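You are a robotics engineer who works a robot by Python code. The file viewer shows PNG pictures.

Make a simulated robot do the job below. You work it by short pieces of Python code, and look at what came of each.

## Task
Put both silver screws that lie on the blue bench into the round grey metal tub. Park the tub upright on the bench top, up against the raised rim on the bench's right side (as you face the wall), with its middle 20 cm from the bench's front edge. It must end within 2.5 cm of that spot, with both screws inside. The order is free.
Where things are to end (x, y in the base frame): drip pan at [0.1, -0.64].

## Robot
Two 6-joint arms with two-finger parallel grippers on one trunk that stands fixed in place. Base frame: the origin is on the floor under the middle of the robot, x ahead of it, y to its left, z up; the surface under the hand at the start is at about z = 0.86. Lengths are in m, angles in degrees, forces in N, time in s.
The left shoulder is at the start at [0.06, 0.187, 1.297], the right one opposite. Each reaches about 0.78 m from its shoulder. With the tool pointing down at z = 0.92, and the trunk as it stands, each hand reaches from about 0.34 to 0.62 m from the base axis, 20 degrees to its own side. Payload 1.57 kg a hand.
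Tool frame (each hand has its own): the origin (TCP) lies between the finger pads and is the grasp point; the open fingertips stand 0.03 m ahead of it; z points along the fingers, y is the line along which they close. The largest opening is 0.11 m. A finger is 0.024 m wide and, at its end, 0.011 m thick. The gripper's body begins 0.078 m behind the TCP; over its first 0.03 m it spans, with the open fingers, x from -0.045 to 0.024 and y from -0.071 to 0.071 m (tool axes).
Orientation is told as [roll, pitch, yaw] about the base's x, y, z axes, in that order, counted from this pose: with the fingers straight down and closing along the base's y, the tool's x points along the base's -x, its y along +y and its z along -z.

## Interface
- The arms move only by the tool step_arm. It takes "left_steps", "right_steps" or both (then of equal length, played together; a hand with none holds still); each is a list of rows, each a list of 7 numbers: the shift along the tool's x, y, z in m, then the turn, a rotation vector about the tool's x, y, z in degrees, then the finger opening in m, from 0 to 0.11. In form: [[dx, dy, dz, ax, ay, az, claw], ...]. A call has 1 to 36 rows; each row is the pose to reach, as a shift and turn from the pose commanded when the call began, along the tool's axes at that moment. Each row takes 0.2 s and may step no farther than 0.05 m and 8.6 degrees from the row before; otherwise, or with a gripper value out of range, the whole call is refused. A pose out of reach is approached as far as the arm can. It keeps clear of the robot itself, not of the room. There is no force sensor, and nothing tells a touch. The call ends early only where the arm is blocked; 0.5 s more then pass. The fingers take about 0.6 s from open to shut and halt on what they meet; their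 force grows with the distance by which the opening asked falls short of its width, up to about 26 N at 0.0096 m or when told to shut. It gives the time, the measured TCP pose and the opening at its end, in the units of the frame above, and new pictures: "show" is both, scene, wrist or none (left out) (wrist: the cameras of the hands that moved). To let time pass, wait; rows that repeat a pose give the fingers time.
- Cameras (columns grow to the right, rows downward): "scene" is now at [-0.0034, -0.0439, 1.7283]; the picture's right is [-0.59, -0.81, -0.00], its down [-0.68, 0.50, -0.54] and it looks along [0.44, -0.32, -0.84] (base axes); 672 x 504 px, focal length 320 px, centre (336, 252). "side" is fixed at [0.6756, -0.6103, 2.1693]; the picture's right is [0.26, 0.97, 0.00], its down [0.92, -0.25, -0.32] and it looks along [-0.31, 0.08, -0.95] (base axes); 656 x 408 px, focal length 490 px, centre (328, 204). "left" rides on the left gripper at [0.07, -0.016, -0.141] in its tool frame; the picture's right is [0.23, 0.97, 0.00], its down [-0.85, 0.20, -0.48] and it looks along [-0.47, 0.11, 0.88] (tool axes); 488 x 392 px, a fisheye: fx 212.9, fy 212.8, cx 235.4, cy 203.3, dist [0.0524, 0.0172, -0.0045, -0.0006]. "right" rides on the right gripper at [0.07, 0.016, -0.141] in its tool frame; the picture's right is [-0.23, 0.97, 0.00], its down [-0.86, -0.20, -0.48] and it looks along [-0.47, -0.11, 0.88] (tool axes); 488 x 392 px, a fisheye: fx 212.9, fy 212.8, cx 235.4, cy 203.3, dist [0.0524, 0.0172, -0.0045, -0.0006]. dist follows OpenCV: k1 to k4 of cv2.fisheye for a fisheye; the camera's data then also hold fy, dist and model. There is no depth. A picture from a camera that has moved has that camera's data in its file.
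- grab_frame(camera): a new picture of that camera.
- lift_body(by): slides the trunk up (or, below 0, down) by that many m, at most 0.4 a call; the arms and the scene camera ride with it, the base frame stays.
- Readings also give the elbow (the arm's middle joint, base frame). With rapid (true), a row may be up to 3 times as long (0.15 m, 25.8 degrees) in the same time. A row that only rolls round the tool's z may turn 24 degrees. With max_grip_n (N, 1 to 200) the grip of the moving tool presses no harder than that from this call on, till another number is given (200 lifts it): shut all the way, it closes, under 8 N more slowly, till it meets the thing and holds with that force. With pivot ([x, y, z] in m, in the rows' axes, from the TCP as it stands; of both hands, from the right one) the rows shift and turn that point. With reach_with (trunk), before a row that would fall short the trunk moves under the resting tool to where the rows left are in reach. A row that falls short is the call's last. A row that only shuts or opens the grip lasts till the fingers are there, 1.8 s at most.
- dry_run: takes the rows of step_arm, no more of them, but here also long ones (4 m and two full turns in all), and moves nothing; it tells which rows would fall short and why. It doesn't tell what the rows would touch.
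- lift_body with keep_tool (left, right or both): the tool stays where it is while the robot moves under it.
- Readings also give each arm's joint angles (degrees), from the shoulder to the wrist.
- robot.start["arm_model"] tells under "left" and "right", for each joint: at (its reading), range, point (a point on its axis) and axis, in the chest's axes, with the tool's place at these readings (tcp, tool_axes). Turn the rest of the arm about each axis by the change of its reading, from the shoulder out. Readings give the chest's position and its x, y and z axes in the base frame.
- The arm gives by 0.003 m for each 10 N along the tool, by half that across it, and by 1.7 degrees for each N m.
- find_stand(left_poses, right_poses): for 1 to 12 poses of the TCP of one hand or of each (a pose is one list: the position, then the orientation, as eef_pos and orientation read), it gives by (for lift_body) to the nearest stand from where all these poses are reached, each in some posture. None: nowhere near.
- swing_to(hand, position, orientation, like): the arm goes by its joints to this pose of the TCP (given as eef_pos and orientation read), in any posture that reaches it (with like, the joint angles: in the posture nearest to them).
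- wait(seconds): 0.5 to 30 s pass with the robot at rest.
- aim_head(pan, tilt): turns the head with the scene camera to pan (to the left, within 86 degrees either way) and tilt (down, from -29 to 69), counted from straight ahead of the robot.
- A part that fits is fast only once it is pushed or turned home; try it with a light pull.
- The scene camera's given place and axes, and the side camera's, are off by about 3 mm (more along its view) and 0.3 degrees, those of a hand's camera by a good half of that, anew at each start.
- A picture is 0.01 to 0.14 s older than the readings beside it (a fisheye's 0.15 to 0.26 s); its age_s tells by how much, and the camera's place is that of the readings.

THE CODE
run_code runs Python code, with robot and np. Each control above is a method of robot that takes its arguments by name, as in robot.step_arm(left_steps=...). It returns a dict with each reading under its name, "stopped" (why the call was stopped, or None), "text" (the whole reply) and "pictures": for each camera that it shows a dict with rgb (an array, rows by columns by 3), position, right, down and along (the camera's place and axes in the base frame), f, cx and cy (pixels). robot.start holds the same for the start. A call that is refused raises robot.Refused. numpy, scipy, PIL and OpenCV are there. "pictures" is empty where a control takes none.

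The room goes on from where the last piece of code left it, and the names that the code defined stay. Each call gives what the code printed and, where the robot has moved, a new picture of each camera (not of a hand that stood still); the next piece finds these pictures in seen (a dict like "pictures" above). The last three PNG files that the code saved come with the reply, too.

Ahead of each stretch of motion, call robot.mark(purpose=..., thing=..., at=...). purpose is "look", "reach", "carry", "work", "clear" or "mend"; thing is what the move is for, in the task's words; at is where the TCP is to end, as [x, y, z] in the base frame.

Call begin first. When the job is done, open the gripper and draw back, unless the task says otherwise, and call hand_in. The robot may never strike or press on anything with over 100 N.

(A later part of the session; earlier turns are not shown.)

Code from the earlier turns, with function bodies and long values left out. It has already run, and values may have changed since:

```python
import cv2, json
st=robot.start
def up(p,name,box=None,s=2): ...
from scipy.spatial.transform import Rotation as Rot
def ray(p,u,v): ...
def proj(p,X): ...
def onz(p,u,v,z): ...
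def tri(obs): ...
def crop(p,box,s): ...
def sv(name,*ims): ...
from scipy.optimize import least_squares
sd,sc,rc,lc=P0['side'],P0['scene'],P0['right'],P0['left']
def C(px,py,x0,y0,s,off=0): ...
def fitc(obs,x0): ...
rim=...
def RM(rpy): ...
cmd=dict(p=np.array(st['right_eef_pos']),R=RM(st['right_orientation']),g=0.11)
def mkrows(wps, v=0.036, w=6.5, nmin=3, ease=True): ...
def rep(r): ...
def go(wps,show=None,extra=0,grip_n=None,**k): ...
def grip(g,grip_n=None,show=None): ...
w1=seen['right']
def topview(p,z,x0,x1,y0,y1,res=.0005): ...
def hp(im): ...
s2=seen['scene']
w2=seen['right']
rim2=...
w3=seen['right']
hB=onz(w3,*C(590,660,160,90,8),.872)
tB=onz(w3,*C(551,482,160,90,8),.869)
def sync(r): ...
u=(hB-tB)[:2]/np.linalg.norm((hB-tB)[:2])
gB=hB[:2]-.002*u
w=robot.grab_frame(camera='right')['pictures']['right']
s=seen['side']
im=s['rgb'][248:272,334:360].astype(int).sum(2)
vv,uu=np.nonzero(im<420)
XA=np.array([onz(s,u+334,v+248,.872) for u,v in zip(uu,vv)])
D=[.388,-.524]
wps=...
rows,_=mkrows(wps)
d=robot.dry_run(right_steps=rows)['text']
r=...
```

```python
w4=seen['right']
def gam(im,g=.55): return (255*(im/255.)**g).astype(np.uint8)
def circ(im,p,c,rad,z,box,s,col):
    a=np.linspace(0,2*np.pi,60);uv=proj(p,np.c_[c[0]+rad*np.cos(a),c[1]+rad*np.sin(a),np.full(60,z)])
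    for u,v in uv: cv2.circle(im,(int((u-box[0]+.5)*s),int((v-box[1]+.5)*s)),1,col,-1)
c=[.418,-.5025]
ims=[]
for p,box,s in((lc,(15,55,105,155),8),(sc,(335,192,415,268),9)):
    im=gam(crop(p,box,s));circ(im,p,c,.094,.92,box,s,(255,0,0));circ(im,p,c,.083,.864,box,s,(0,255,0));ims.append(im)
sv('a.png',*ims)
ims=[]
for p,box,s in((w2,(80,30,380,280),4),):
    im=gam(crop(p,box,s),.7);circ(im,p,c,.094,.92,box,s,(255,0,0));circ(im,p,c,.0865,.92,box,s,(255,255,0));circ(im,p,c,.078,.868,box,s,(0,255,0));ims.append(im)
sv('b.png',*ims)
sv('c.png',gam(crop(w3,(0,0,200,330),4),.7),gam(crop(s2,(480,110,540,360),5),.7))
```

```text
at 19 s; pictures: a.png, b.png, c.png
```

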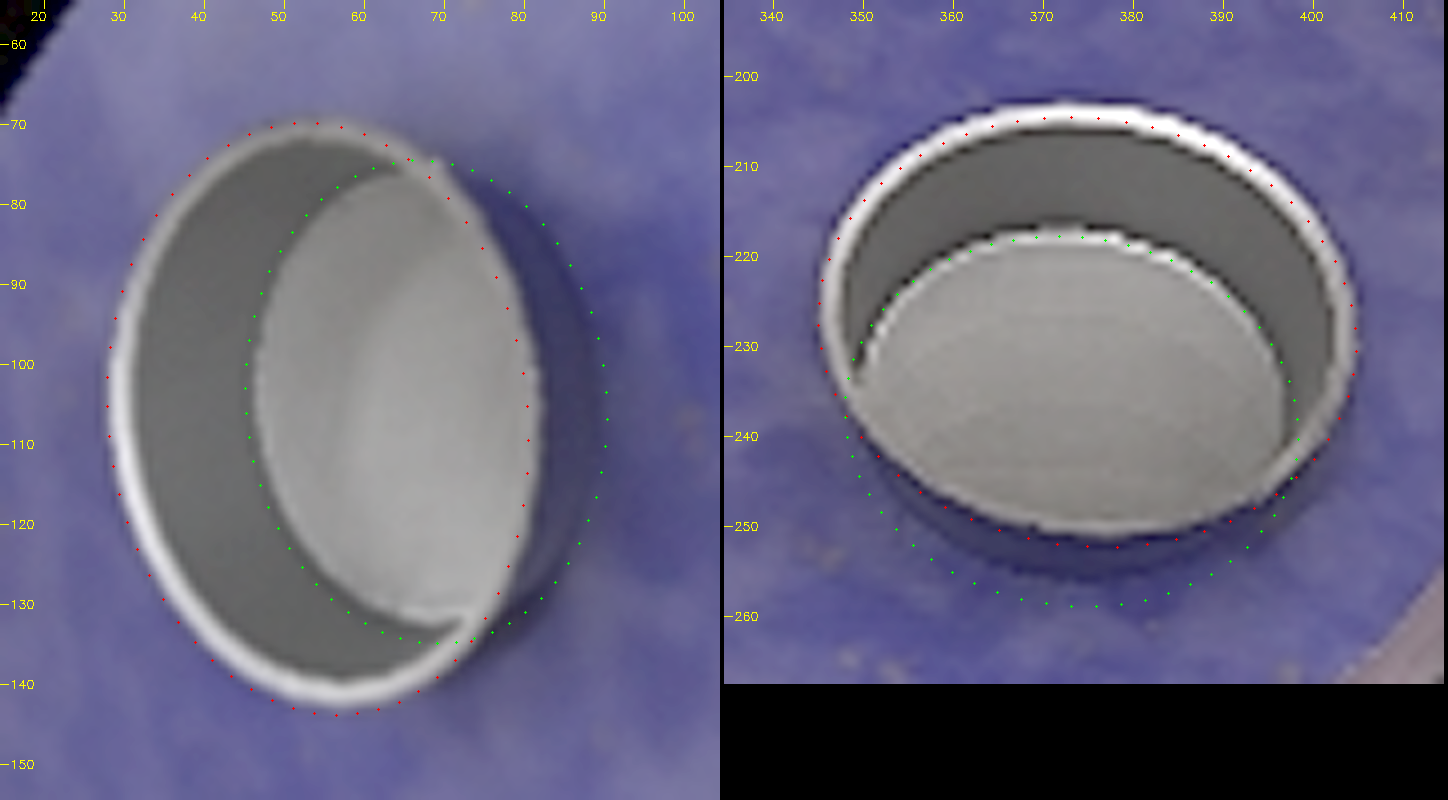

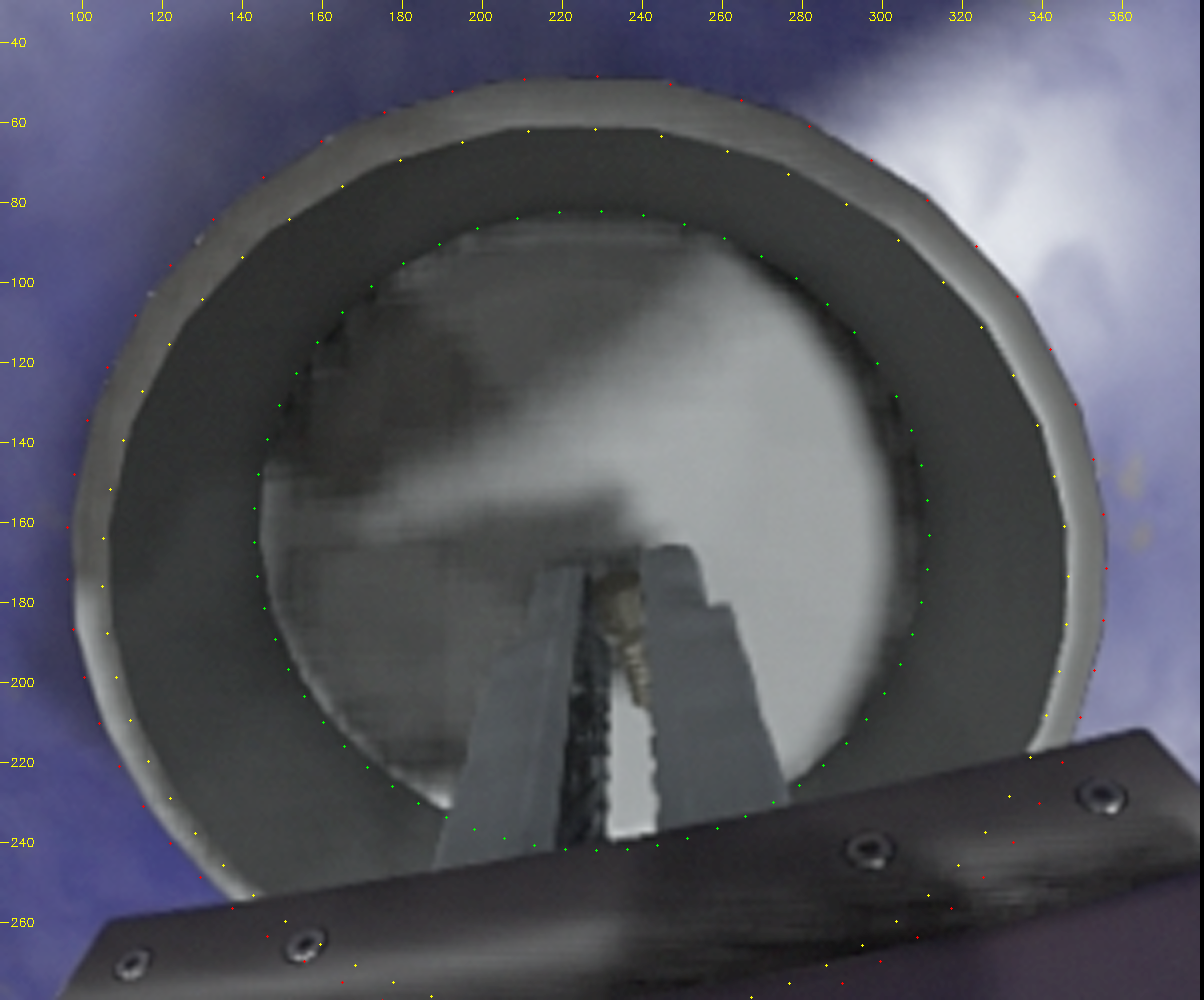

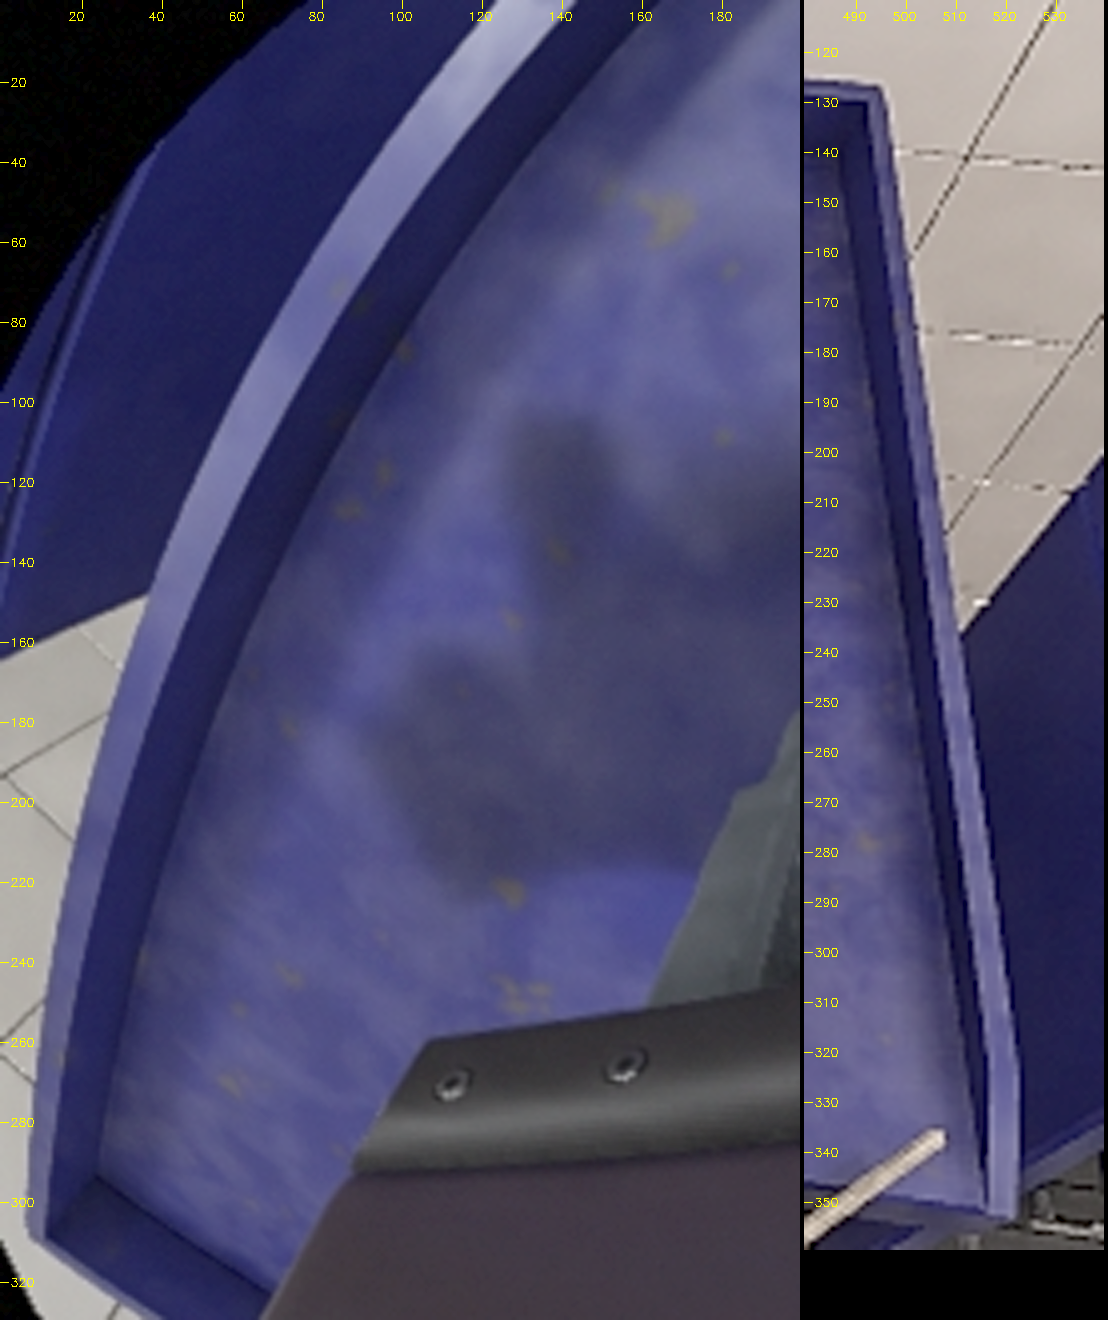

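```python
EF=np.array([1,1,0])/2**.5;ER=np.array([1,-1,0])/2**.5;O=np.array([-.1,-.5715,0])
def bc(X): g=np.array(X)-O;return np.array([g@EF,g@ER])
for z in(.905,.91,.915,.92):
    print('z',z)
    print(' w3',[bc(onz(w3,*C(a,b,0,0,4),z)) for a,b in[(577,3),(335,320),(195,590),(100,880)]])
    print(' w1',[bc(onz(w1,*C(a,b,0,0,3),z)) for a,b in[(700,248),(500,318),(300,408)]])
    print(' sd',[bc(onz(sd,*C(a,b,60,90,4),z)) for a,b in[(95,1095),(505,502)]])
    print(' sc',[bc(onz(s2,*C(a,b,480,110,5,804),z)) for a,b in[(985,1030),(950,700),(868,105)]])
print('base w3',[bc(onz(w3,*C(a,b,0,0,4),.864)) for a,b in[(660,3),(405,330),(260,590),(150,900),(98,1178)]])
print('front w1',[bc(onz(w1,*C(a,b,0,0,3),.864)) for a,b in[(938,199),(977,400),(999,640)]])
print('tub',bc([*c,0]),'goal',bc([.1,-.64,0]))
```

```text
z 0.905
 w3 [array([0.0081, 0.1923]), array([0.0047, 0.277 ]), array([0.0015, 0.3613]), array([-0.0019,  0.4959])]
 w1 [array([0.0001, 0.0824]), array([0.0008, 0.1406]), array([0.0011, 0.2136])]
 sd [array([-0.0054,  0.8647]), array([-0.008 ,  0.4269])]
 sc [array([0.0113, 0.0896]), array([0.0014, 0.3071]), array([-0.0101,  0.8881])]
z 0.91
 w3 [array([0.0113, 0.1926]), array([0.0079, 0.2749]), array([0.0048, 0.3568]), array([0.0015, 0.4877])]
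 w1 [array([0.0004, 0.0824]), array([0.0011, 0.139 ]), array([0.0013, 0.21  ])]
 sd [array([-0.0033,  0.8635]), array([-0.0059,  0.4275])]
 sc [array([0.0139, 0.0873]), array([0.0041, 0.3034]), array([-0.0073,  0.8809])]
z 0.915
 w3 [array([0.0144, 0.1929]), array([0.0111, 0.2728]), array([0.0081, 0.3523]), array([0.0049, 0.4795])]
 w1 [array([0.0008, 0.0824]), array([0.0014, 0.1374]), array([0.0016, 0.2064])]
 sd [array([-0.0012,  0.8624]), array([-0.0038,  0.428 ])]
 sc [array([0.0165, 0.0849]), array([0.0068, 0.2996]), array([-0.0046,  0.8737])]
z 0.92
 w3 [array([0.0175, 0.1931]), array([0.0143, 0.2707]), array([0.0114, 0.3479]), array([0.0083, 0.4712])]
 w1 [array([0.0011, 0.0824]), array([0.0017, 0.1358]), array([0.0019, 0.2028])]
 sd [array([0.0009, 0.8612]), array([-0.0017,  0.4286])]
 sc [array([0.0192, 0.0825]), array([0.0094, 0.2959]), array([-0.0018,  0.8664])]
base w3 [array([0.0004, 0.1778]), array([-0.0006,  0.2831]), array([-0.0026,  0.3794]), array([-0.0023,  0.5484]), array([0.0013, 0.8733])]
front w1 [array([-0.0005,  0.001 ]), array([ 0.071 , -0.0002]), array([ 0.1758, -0.    ])]
tub [0.4151 0.3175] goal [0.093  0.1899]
at 19 s; pictures: none, as the robot has not moved
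```

```python
print('pallet corner',[ (X,bc(X),e) for X,e in [tri([(w1,*C(1378,678,0,0,3)),(rc,767/3-.5,158/3-.5),(sd,*C(135,495,280,0,6)),(sc,*C(937,457,450,280,8,484))])]])
ori=[-11,0,30];Rg=RM(ori);nrm=np.array([np.cos(np.radians(120)),np.sin(np.radians(120)),0])
G=np.array([*c,.911])+.0875*nrm;print(G,Rg)
pre=G-.058*Rg[:,2]
robot.mark(purpose="clear",thing="second silver screw",at=[.388,-.524,.905])
r=grip(.034)
wps=[([.387,-.516,.948],[-2,0,30],.036),([.378,-.47,.976],[-7,0,30],.04),(pre,ori,.042),(G-.03*Rg[:,2],ori,.042),(G,ori,.042)]
rows,_=mkrows(wps,v=.026);d=robot.dry_run(right_steps=rows)['text'];print(d)
print(np.array(rows)[:,:3]@cmd['R'].T+cmd['p'])
if 'every row is in reach' in d:
    robot.mark(purpose="reach",thing="round grey metal tub",at=[float(x) for x in G])
    r=go(wps,v=.026)
    w5=robot.grab_frame(camera='right')['pictures']['right']
    sv('a.png',gam(crop(w5,(0,0,488,392),3),.75))
```

```text
pallet corner [(array([-0.0492, -0.4871,  1.0199]), array([ 0.0956, -0.0237]), [array([-0. ,  1.8]), array([0.1, 2.1]), array([0.3, 0.4]), array([1.9, 1.4])])]
[ 0.3743 -0.4267  0.911 ] [[-0.866  -0.4908  0.0954]
 [-0.5     0.8501 -0.1652]
 [-0.     -0.1908 -0.9816]]
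t 19.5 stopped None pos [0.3872, -0.5232, 0.9047] ori [-0.1, 0.6, 30.4] grip 0.0339 J [45.4, 77.2, 0.0, 64.9, -0.7, 37.9, -75.1] chest [0.0008, -0.0018, 1.2966]
every row is in reach
[[ 0.3879 -0.5232  0.9193]
 [ 0.3873 -0.5186  0.9411]
 [ 0.3854 -0.5073  0.9591]
 [ 0.3807 -0.4838  0.9732]
 [ 0.3759 -0.4584  0.9757]
 [ 0.3706 -0.4279  0.9724]
 [ 0.3689 -0.4175  0.9647]
 [ 0.3716 -0.4222  0.9378]
 [ 0.3734 -0.4253  0.9195]
 [ 0.3743 -0.4267  0.911 ]]
10 rows
t 22.1 stopped None pos [0.3725, -0.4256, 0.9126] ori [-10.7, 0.2, 30.4] grip 0.0417 J [34.4, 63.8, 0.0, 105.7, -82.3, 4.8, 17.0] chest [0.0009, -0.0014, 1.2966]
at 22 s; pictures: scene, right, side, a.png
```

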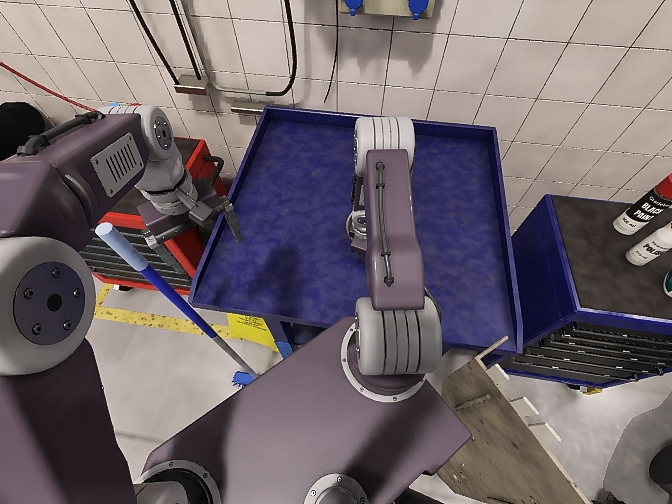

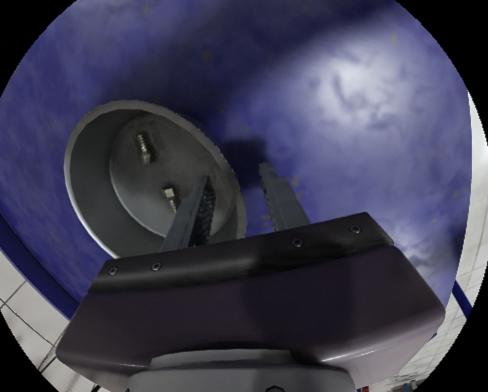

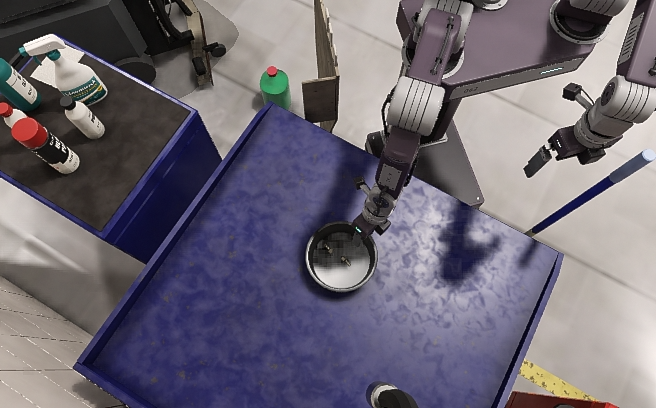

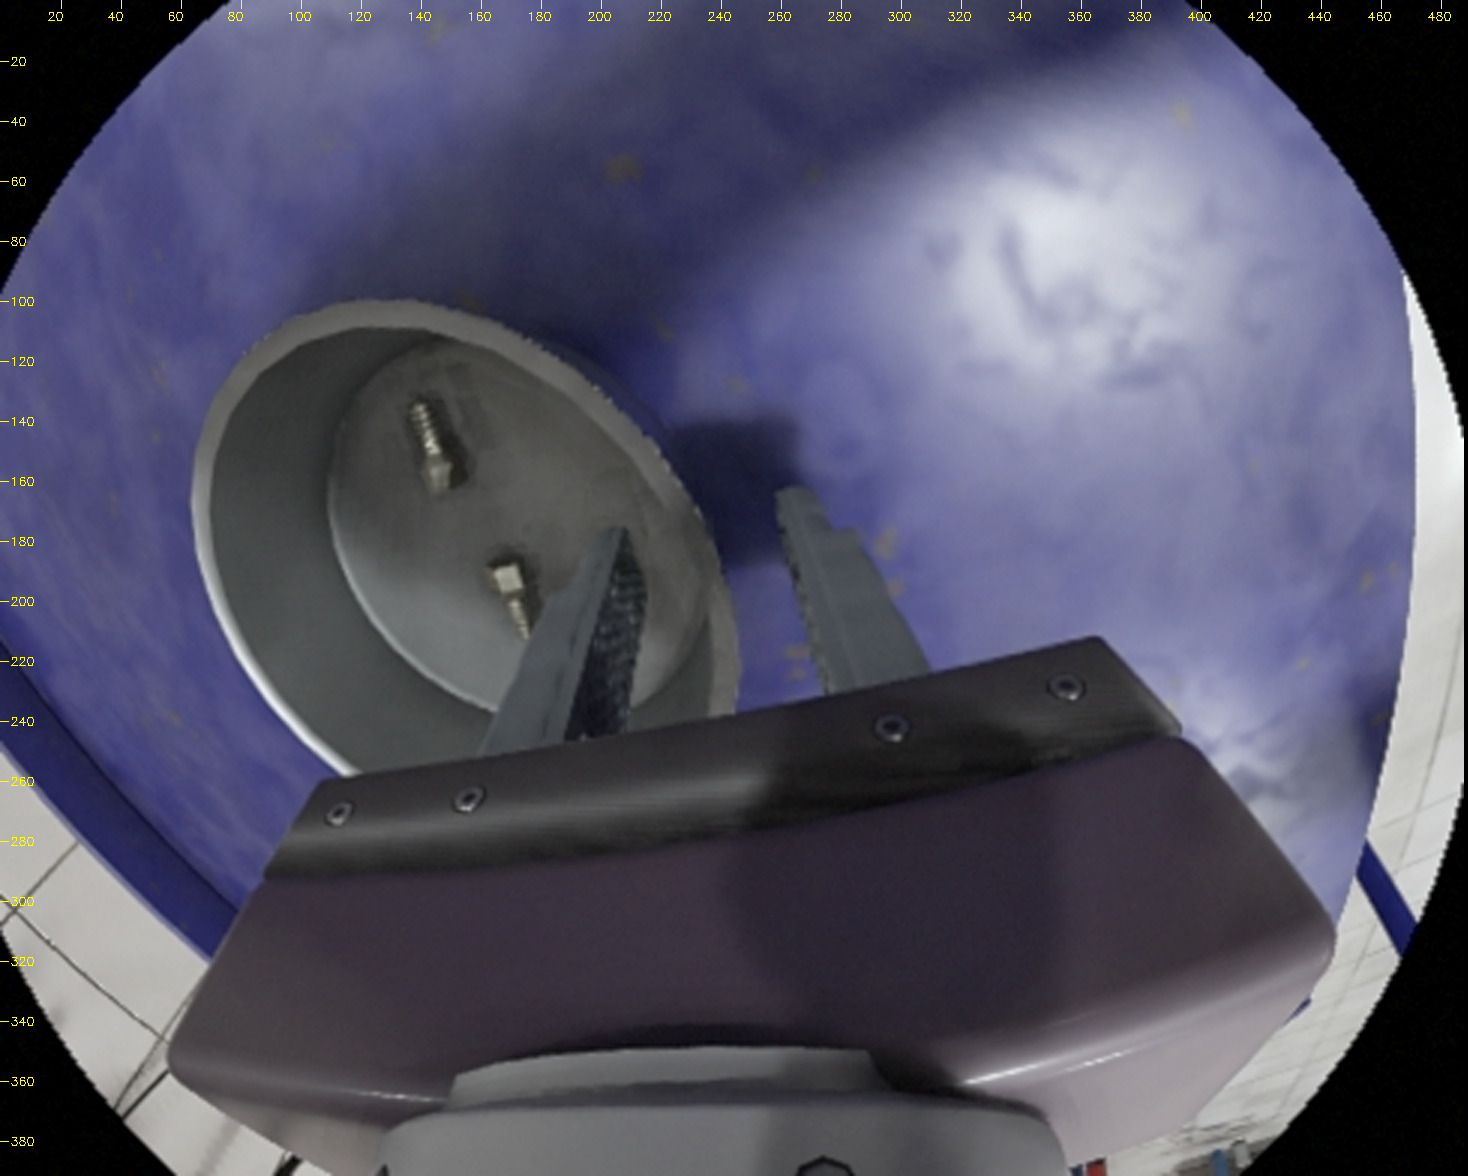

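```python
am=st['arm_model']['right']
def fk(q,chest):
    T=np.eye(4)
    for i in range(7):
        ax=np.array(am['axis'][i])
        if np.linalg.norm(ax)<.5: continue
        R=Rot.from_rotvec(ax/np.linalg.norm(ax)*np.radians(q[i]-am['at'][i])).as_matrix();p=np.array(am['point'][i])
        M=np.eye(4);M[:3,:3]=R;M[:3,3]=p-R@p;T=T@M
    return T[:3,:3]@am['tcp']+T[:3,3]+chest,T[:3,:3]@np.array(am['tool_axes']).T
ch=np.array(r['chest position']);q0=np.array(r['right_joint angles']);print(fk(q0,ch)[0],r['right_eef_pos'])
def ik(p,R,q):
    def f(x):
        a,b=fk(x,ch);return np.r_[(a-p)*100,Rot.from_matrix(b.T@R).as_rotvec()*30,1e-4*(x-q)]
    return least_squares(f,q).x
S=np.array([.06,-.187])
def arc(yaw_end,cend,ztop,zend,n=6):
    a0=np.arctan2(*(np.array(c)-S)[::-1]);r0=np.linalg.norm(c-S);a1=np.arctan2(*(cend-S)[::-1]);r1=np.linalg.norm(cend-S)
    out=[]
    for t,z in zip([.01,.12,.35,.6,.85,1],[.926,ztop,ztop,ztop,ztop,zend]):
        a=a0+(a1-a0)*t;rr=r0+(r1-r0)*t;y=30+(yaw_end-30)*t
        cc=S+rr*np.array([np.cos(a),np.sin(a)]);n_=np.radians(y+90)
        out.append((np.r_[cc+.0875*np.array([np.cos(n_),np.sin(n_)]),z],[-11,0,y],0))
    return out
cend=(O+.115*EF+.198*ER)[:2];print(cend)
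for ye in(-10,-20,-30):
    q=q0.copy();print(ye)
    for p,o,_ in arc(ye,cend,.935,.925)+[arc(ye,(O+.088*EF+.198*ER)[:2],.935,.911)[-1]]:
        q=ik(p,RM(o),q);print('  ',p,np.round(q,1))
robot.mark(purpose="reach",thing="round grey metal tub",at=[float(x) for x in G])
r=grip(0.0,grip_n=200)
w6=robot.grab_frame(camera='right')['pictures']['right']
sv('a.png',gam(crop(w6,(0,0,488,392),3),.75))
```

```text
[ 0.3721 -0.4249  0.9143] [0.3725, -0.4256, 0.9126]
[ 0.1213 -0.6302]
-10
   [ 0.3723 -0.4288  0.926 ] [ 34.9  61.7  -0.  106.3 -66.4   5.1   1.3]
   [ 0.3501 -0.4501  0.935 ] [ 39.4  59.8  -0.  108.1 -65.4   5.1   0.3]
   [ 0.2993 -0.4882  0.935 ] [ 48.7  59.4  -0.  110.  -81.4   4.7  16.3]
   [ 0.2389 -0.519   0.935 ] [  58.8   59.    -0.   112.  -100.3    4.7   35.2]
   [ 0.1753 -0.5382  0.935 ] [  68.9   58.5   -0.   113.9 -117.3    5.2   52.1]
   [ 0.1365 -0.544   0.925 ] [  74.9   60.3   -0.   114.1 -132.6    6.3   67.5]
   [ 0.1174 -0.5631  0.911 ] [  78.9   63.7    0.   108.8 -124.4    4.8   55.2]
-20
   [ 0.3724 -0.4287  0.926 ] [ 34.9  61.7  -0.  106.3 -66.1   5.1   1.3]
   [ 0.3518 -0.4493  0.935 ] [ 39.   59.9   0.  107.8 -62.9   5.5  -0.6]
   [ 0.3045 -0.4869  0.935 ] [ 47.5  59.6   0.  109.  -70.7   5.7  10.2]
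   [ 0.2481 -0.5186  0.935 ] [ 56.7  59.4   0.  110.2 -77.6   6.1  20.3]
   [ 0.1882 -0.5401  0.935 ] [ 65.9  59.1  -0.  111.3 -82.8   6.5  28.8]
   [ 0.1513 -0.548   0.925 ] [ 71.5  60.9  -0.  110.9 -92.9   6.8  40.9]
   [ 0.1322 -0.5671  0.911 ] [ 75.5  64.3  -0.  105.9 -82.6   6.2  26.6]
-30
   [ 0.3726 -0.4286  0.926 ] [ 34.9  61.7  -0.  106.3 -65.9   5.1   1.2]
   [ 0.3534 -0.4486  0.935 ] [ 38.6  60.   -0.  107.4 -60.6   6.   -1.4]
   [ 0.3097 -0.4859  0.935 ] [ 46.3  59.9  -0.  107.8 -62.1   7.    6.1]
   [ 0.2572 -0.519   0.935 ] [ 54.9  59.9  -0.  107.9 -61.1   8.2  11.5]
   [ 0.2006 -0.5438  0.935 ] [ 63.5  60.   -0.  107.7 -58.5   9.5  15.2]
   [ 0.1651 -0.5544  0.925 ] [ 68.7  61.9  -0.  106.4 -60.7   9.8  21.1]
   [ 0.146  -0.5735  0.911 ] [ 72.6  65.3  -0.  101.6 -55.    9.8  11.5]
t 23.4 stopped None pos [0.3752, -0.4278, 0.9135] ori [-11.0, 0.1, 30.4] grip 0.0063 J [34.4, 63.9, 0.0, 105.3, -81.6, 4.9, 16.4] chest [0.002, -0.0002, 1.2955]
at 23 s; pictures: scene, right, side, a.png
```

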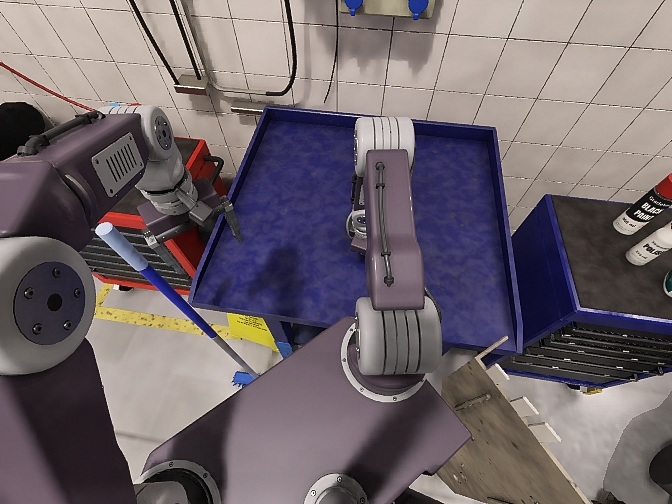

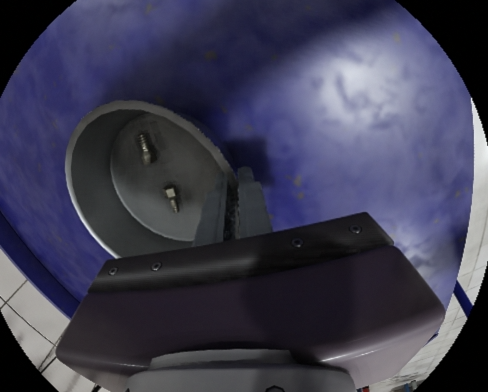

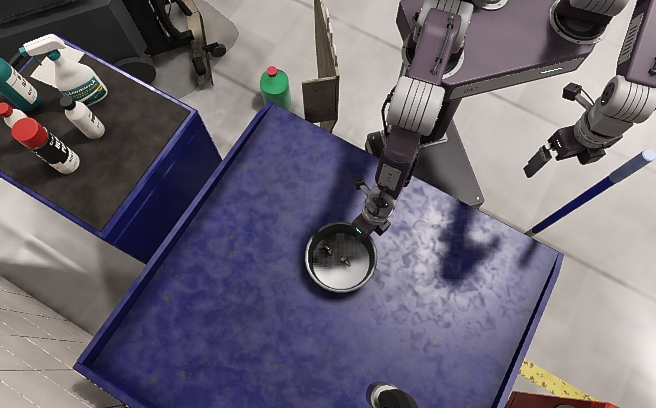

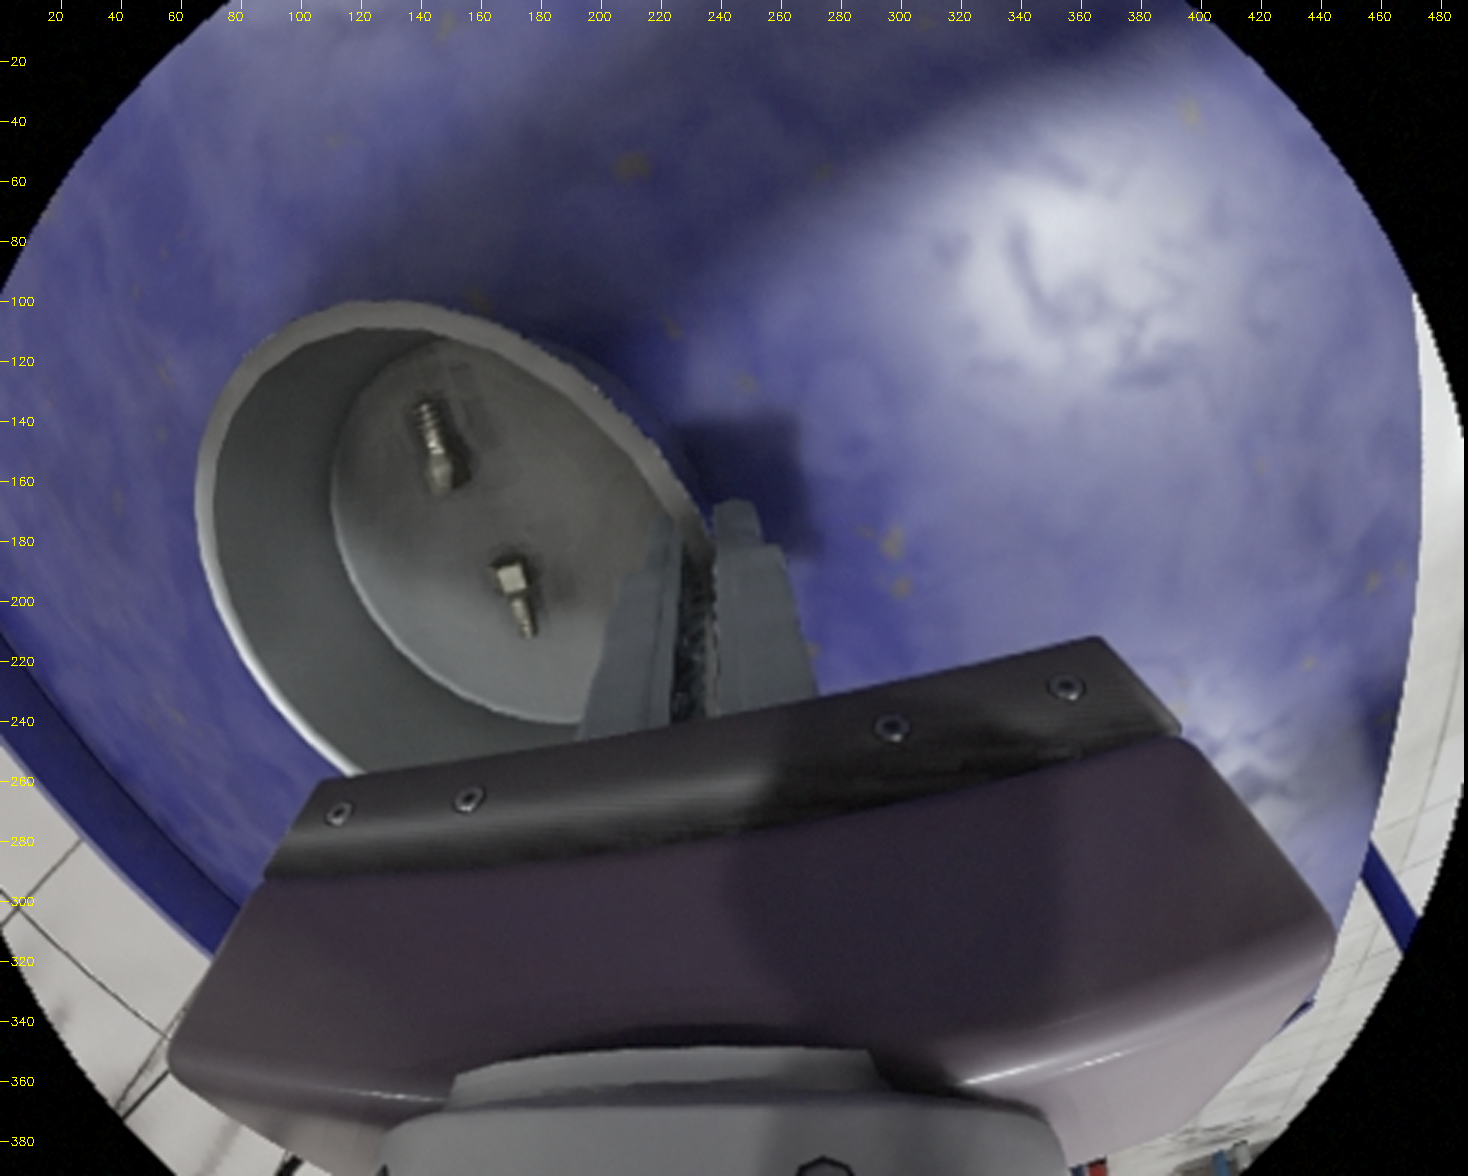

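```python
wps=arc(-25,(O+.118*EF+.198*ER)[:2],.945,.932)
wps[0][0][2]=.93
rows,_=mkrows(wps,v=.026,w=5);d=robot.dry_run(right_steps=rows)['text'];print(d)
print(np.array(rows)[:,:3]@cmd['R'].T+cmd['p'])
if 'every row is in reach' in d:
    robot.mark(purpose="carry",thing="tub with both screws to the bench's right rim",at=[.141,-.569,.912])
    r=go(wps,v=.026,w=5)
    w7=robot.grab_frame(camera='right')['pictures']['right']
    s7=robot.grab_frame(camera='side')['pictures']['side']
    sv('a.png',gam(crop(w7,(0,0,488,392),3),.75));sv('b.png',gam(crop(s7,(190,90,330,230),7),.75))
```

```text
every row is in reach
[[ 0.3735 -0.4276  0.9243]
 [ 0.3655 -0.436   0.9394]
 [ 0.3481 -0.4528  0.945 ]
 [ 0.3317 -0.4669  0.945 ]
 [ 0.3148 -0.4801  0.945 ]
 [ 0.2973 -0.4922  0.945 ]
 [ 0.2792 -0.5034  0.945 ]
 [ 0.2606 -0.5136  0.945 ]
 [ 0.2417 -0.5225  0.945 ]
 [ 0.2223 -0.5306  0.945 ]
 [ 0.2026 -0.5376  0.945 ]
 [ 0.1827 -0.5435  0.9424]
 [ 0.1675 -0.5472  0.9356]
 [ 0.1604 -0.5488  0.932 ]]
14 rows
t 27.2 stopped None pos [0.1591, -0.5491, 0.9337] ori [-11.0, 0.2, -24.6] grip 0.0063 J [69.6, 59.1, 0.0, 111.0, -75.8, 8.1, 30.0] chest [0.0012, -0.0027, 1.2955]
at 27 s; pictures: scene, right, side, a.png, b.png
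```

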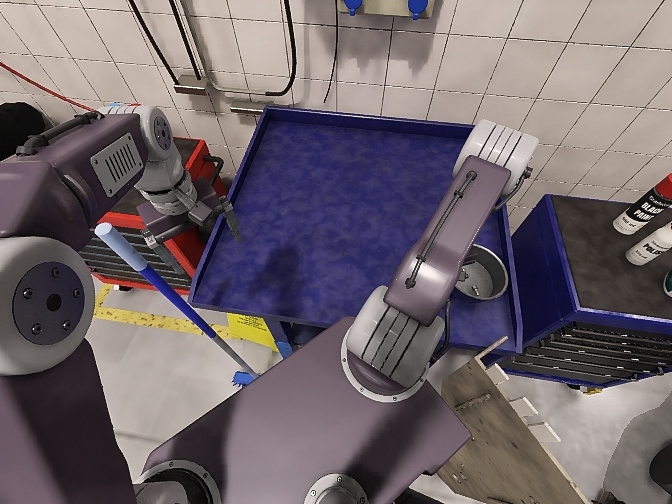

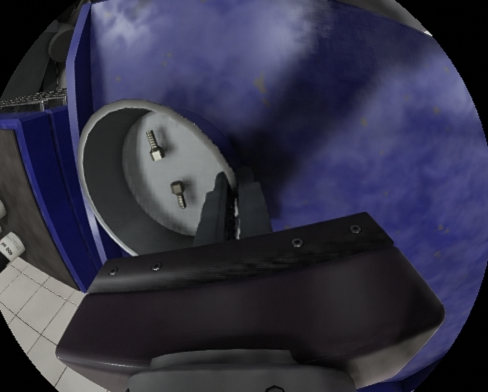

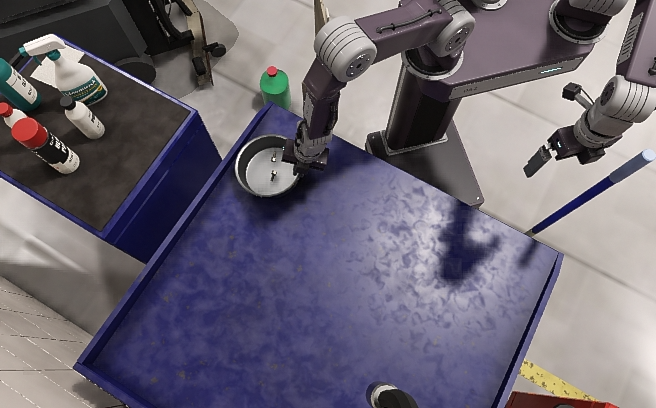

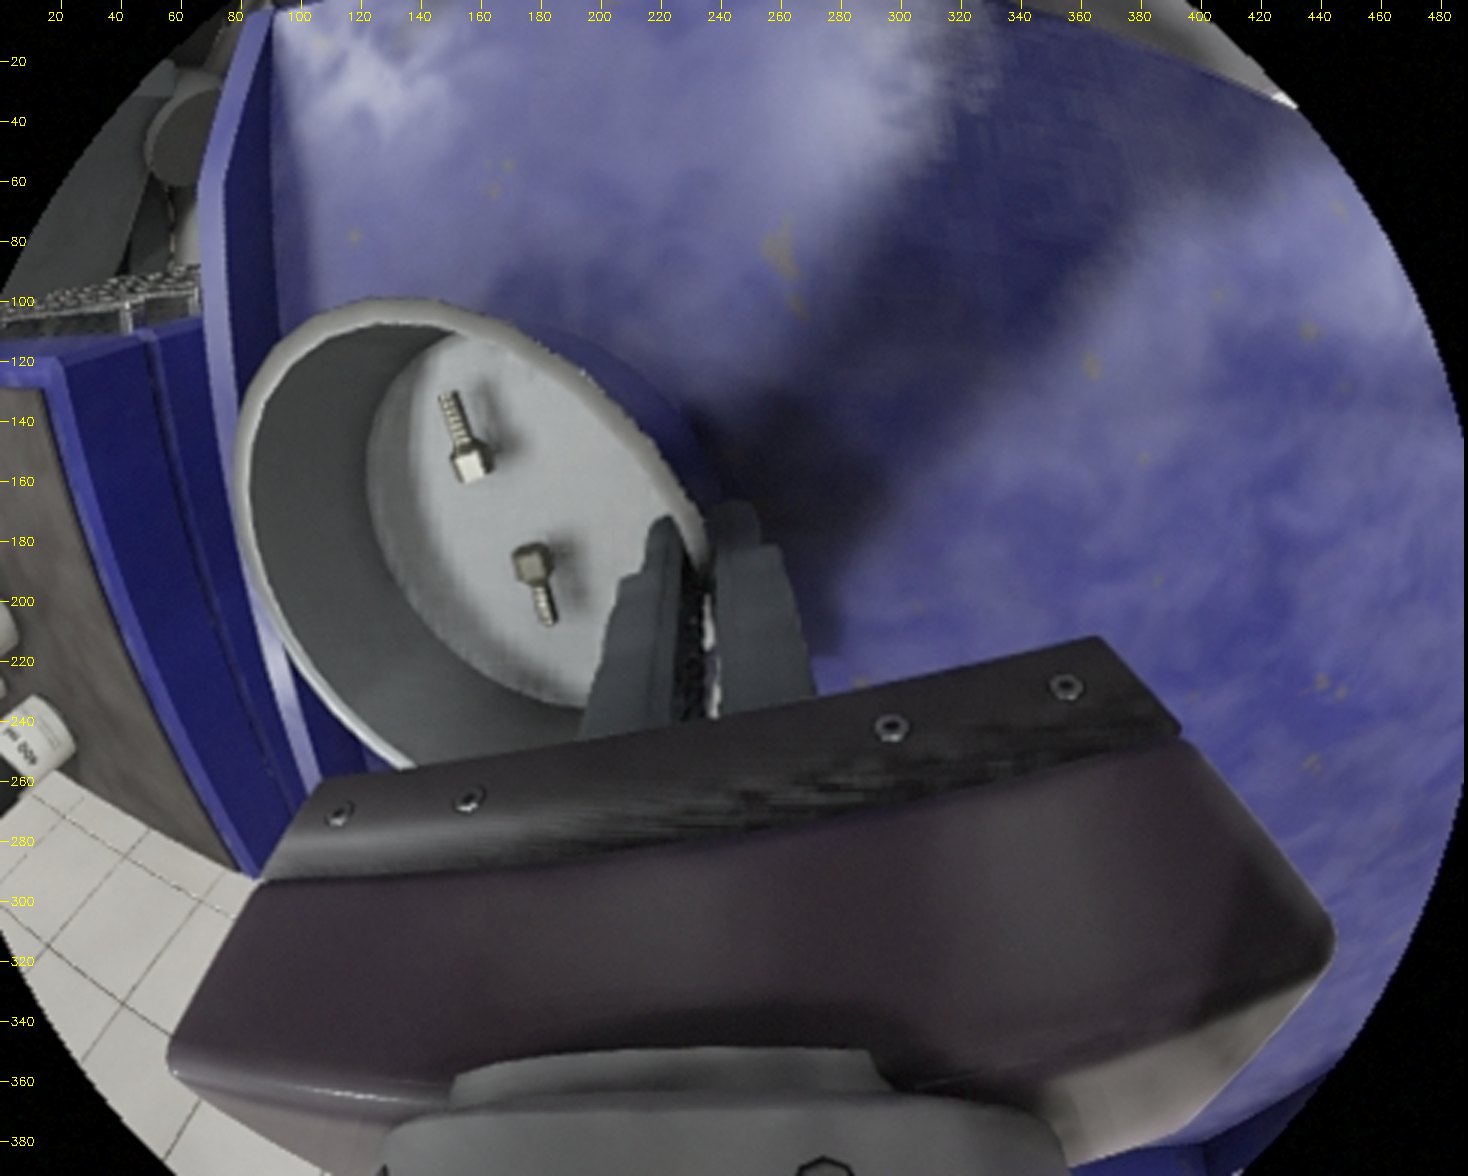

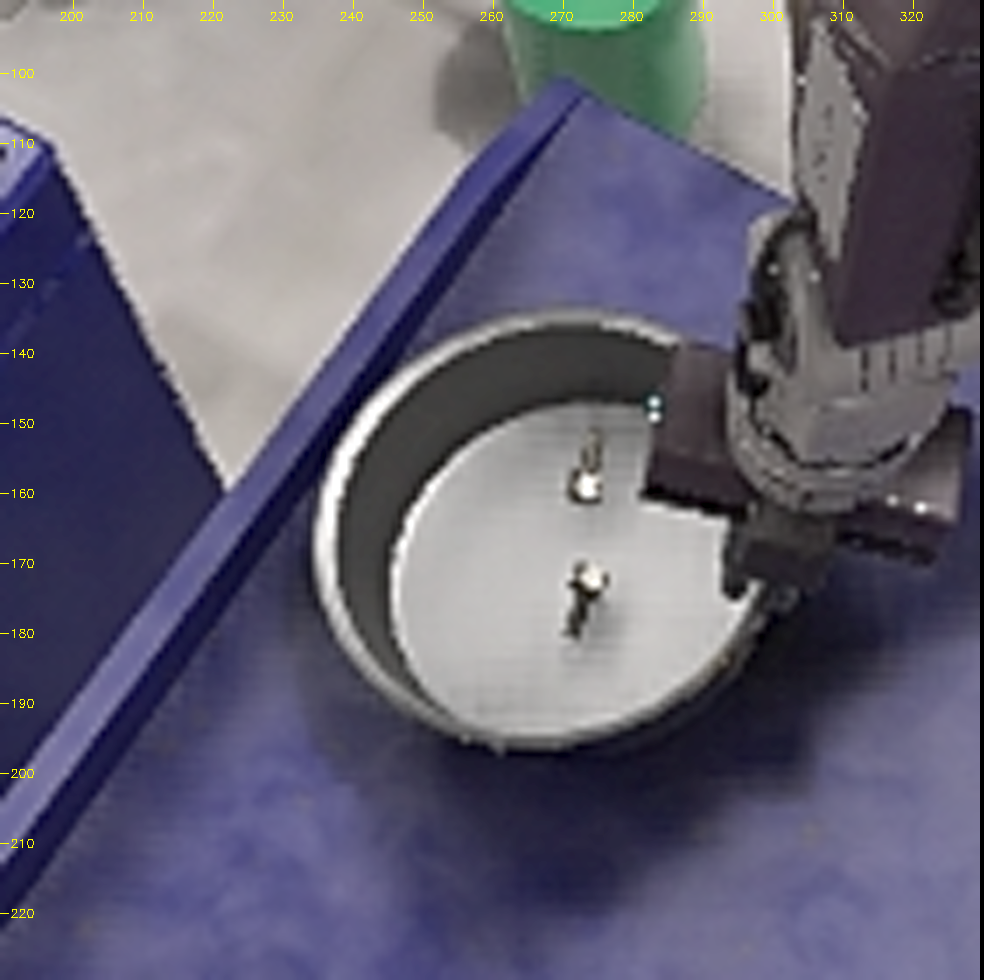

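```python
w7=seen['right'];s7=seen['side']
def fit3(obs,x0,rad=.094):
    def res(x):
        n=np.array([x[3],x[4],1.]);n/=np.linalg.norm(n);out=[]
        for p,pts in obs:
            for u,v in pts:
                o,d=ray(p,u,v);X=o+d*((x[:3]-o)@n)/(d@n);out.append(np.linalg.norm(X-x[:3])-rad)
        return out
    s=least_squares(res,x0);return s.x,np.abs(s.fun).max()
o7=[(w7,[C(a,b,0,0,3) for a,b in[(233,480),(400,296),(270,350),(580,370),(700,520),(275,640),(385,769)]])]
o7s=[(s7,[C(a,b,190,90,7) for a,b in[(312,540),(570,309),(540,752),(385,385),(380,695),(720,672)]])]
for ob in(o7,o7+o7s):
    x,e=fit3(ob,[.12,-.63,.93,0,0]);print(x,e,bc(x[:3]),np.degrees(np.arctan(np.hypot(x[3],x[4]))))
for z in(.9,.905,.91,.915,.92): print(z,[bc(onz(w7,*C(a,b,0,0,3),z)) for a,b in[(224,182),(229,320),(322,775)]])
print('base',[bc(onz(w7,*C(a,b,0,0,3),.864)) for a,b in[(274,12),(272,200),(279,320),(366,772)]])
print(tri([(w7,*C(224,182,0,0,3)),(s2,*C(988,1050,480,110,5,804)),(s7,*C(492,185,190,90,7))]))
print(w7['position'],r['right_eef_pos'],cmd['p'])
```

```text
[ 0.1221 -0.6267  0.9319 -0.0671 -0.088 ] 0.0009357236929417312 [0.118  0.1961] 6.316057229573405
[ 0.1196 -0.6309  0.9262 -0.0568 -0.0544] 0.0022670299523342985 [0.1133 0.1973] 4.499461727941862
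0.9 [array([0.0166, 0.0669]), array([0.0141, 0.1145]), array([0.0059, 0.3405])]
0.905 [array([0.0225, 0.0675]), array([0.0201, 0.1137]), array([0.0121, 0.333 ])]
0.91 [array([0.0284, 0.0681]), array([0.0261, 0.1128]), array([0.0183, 0.3255])]
0.915 [array([0.0343, 0.0687]), array([0.032, 0.112]), array([0.0245, 0.3179])]
0.92 [array([0.0402, 0.0693]), array([0.038 , 0.1112]), array([0.0307, 0.3104])]
base [array([ 0.0016, -0.0011]), array([0.0024, 0.0725]), array([0.0026, 0.1204]), array([0.0019, 0.375 ])]
(array([-0.0421, -0.6166,  0.9015]), [array([-5.6,  6.6]), array([0.6, 2.5]), array([1.8, 1.2])])
[ 0.1133 -0.4811  1.0682] [0.1591, -0.5491, 0.9337] [ 0.1604 -0.5488  0.932 ]
at 27 s; pictures: none, as the robot has not moved
```

```python
n65=np.array([np.cos(np.radians(65)),np.sin(np.radians(65)),0])
def tp(al,de,z): X=O+al*EF+de*ER+.0875*n65;X[2]=z;return X
ori=[-11,0,-25]
wps=[(tp(.103,.198,.9145),ori,0),(tp(.0865,.198,.9115),ori,0)]
robot.mark(purpose="carry",thing="tub with both screws to the bench's right rim",at=[float(x) for x in wps[-1][0]])
r=go(wps,v=.009)
w8=robot.grab_frame(camera='right')['pictures']['right']
s8=robot.grab_frame(camera='side')['pictures']['side']
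c8=robot.grab_frame(camera='scene')['pictures']['scene']
sv('a.png',gam(crop(w8,(0,0,488,392),3),.75));sv('b.png',gam(crop(s8,(190,90,330,230),6),.75),gam(crop(c8,(440,230,540,360),6),.75))
```

```text
6 rows
t 29.4 stopped None pos [0.1398, -0.5715, 0.9121] ori [-11.7, 0.1, -24.7] grip 0.0066 J [73.6, 63.9, 0.0, 104.9, -73.3, 8.0, 23.6] chest [0.0011, -0.0026, 1.2955]
at 29 s; pictures: scene, right, side, a.png, b.png
```

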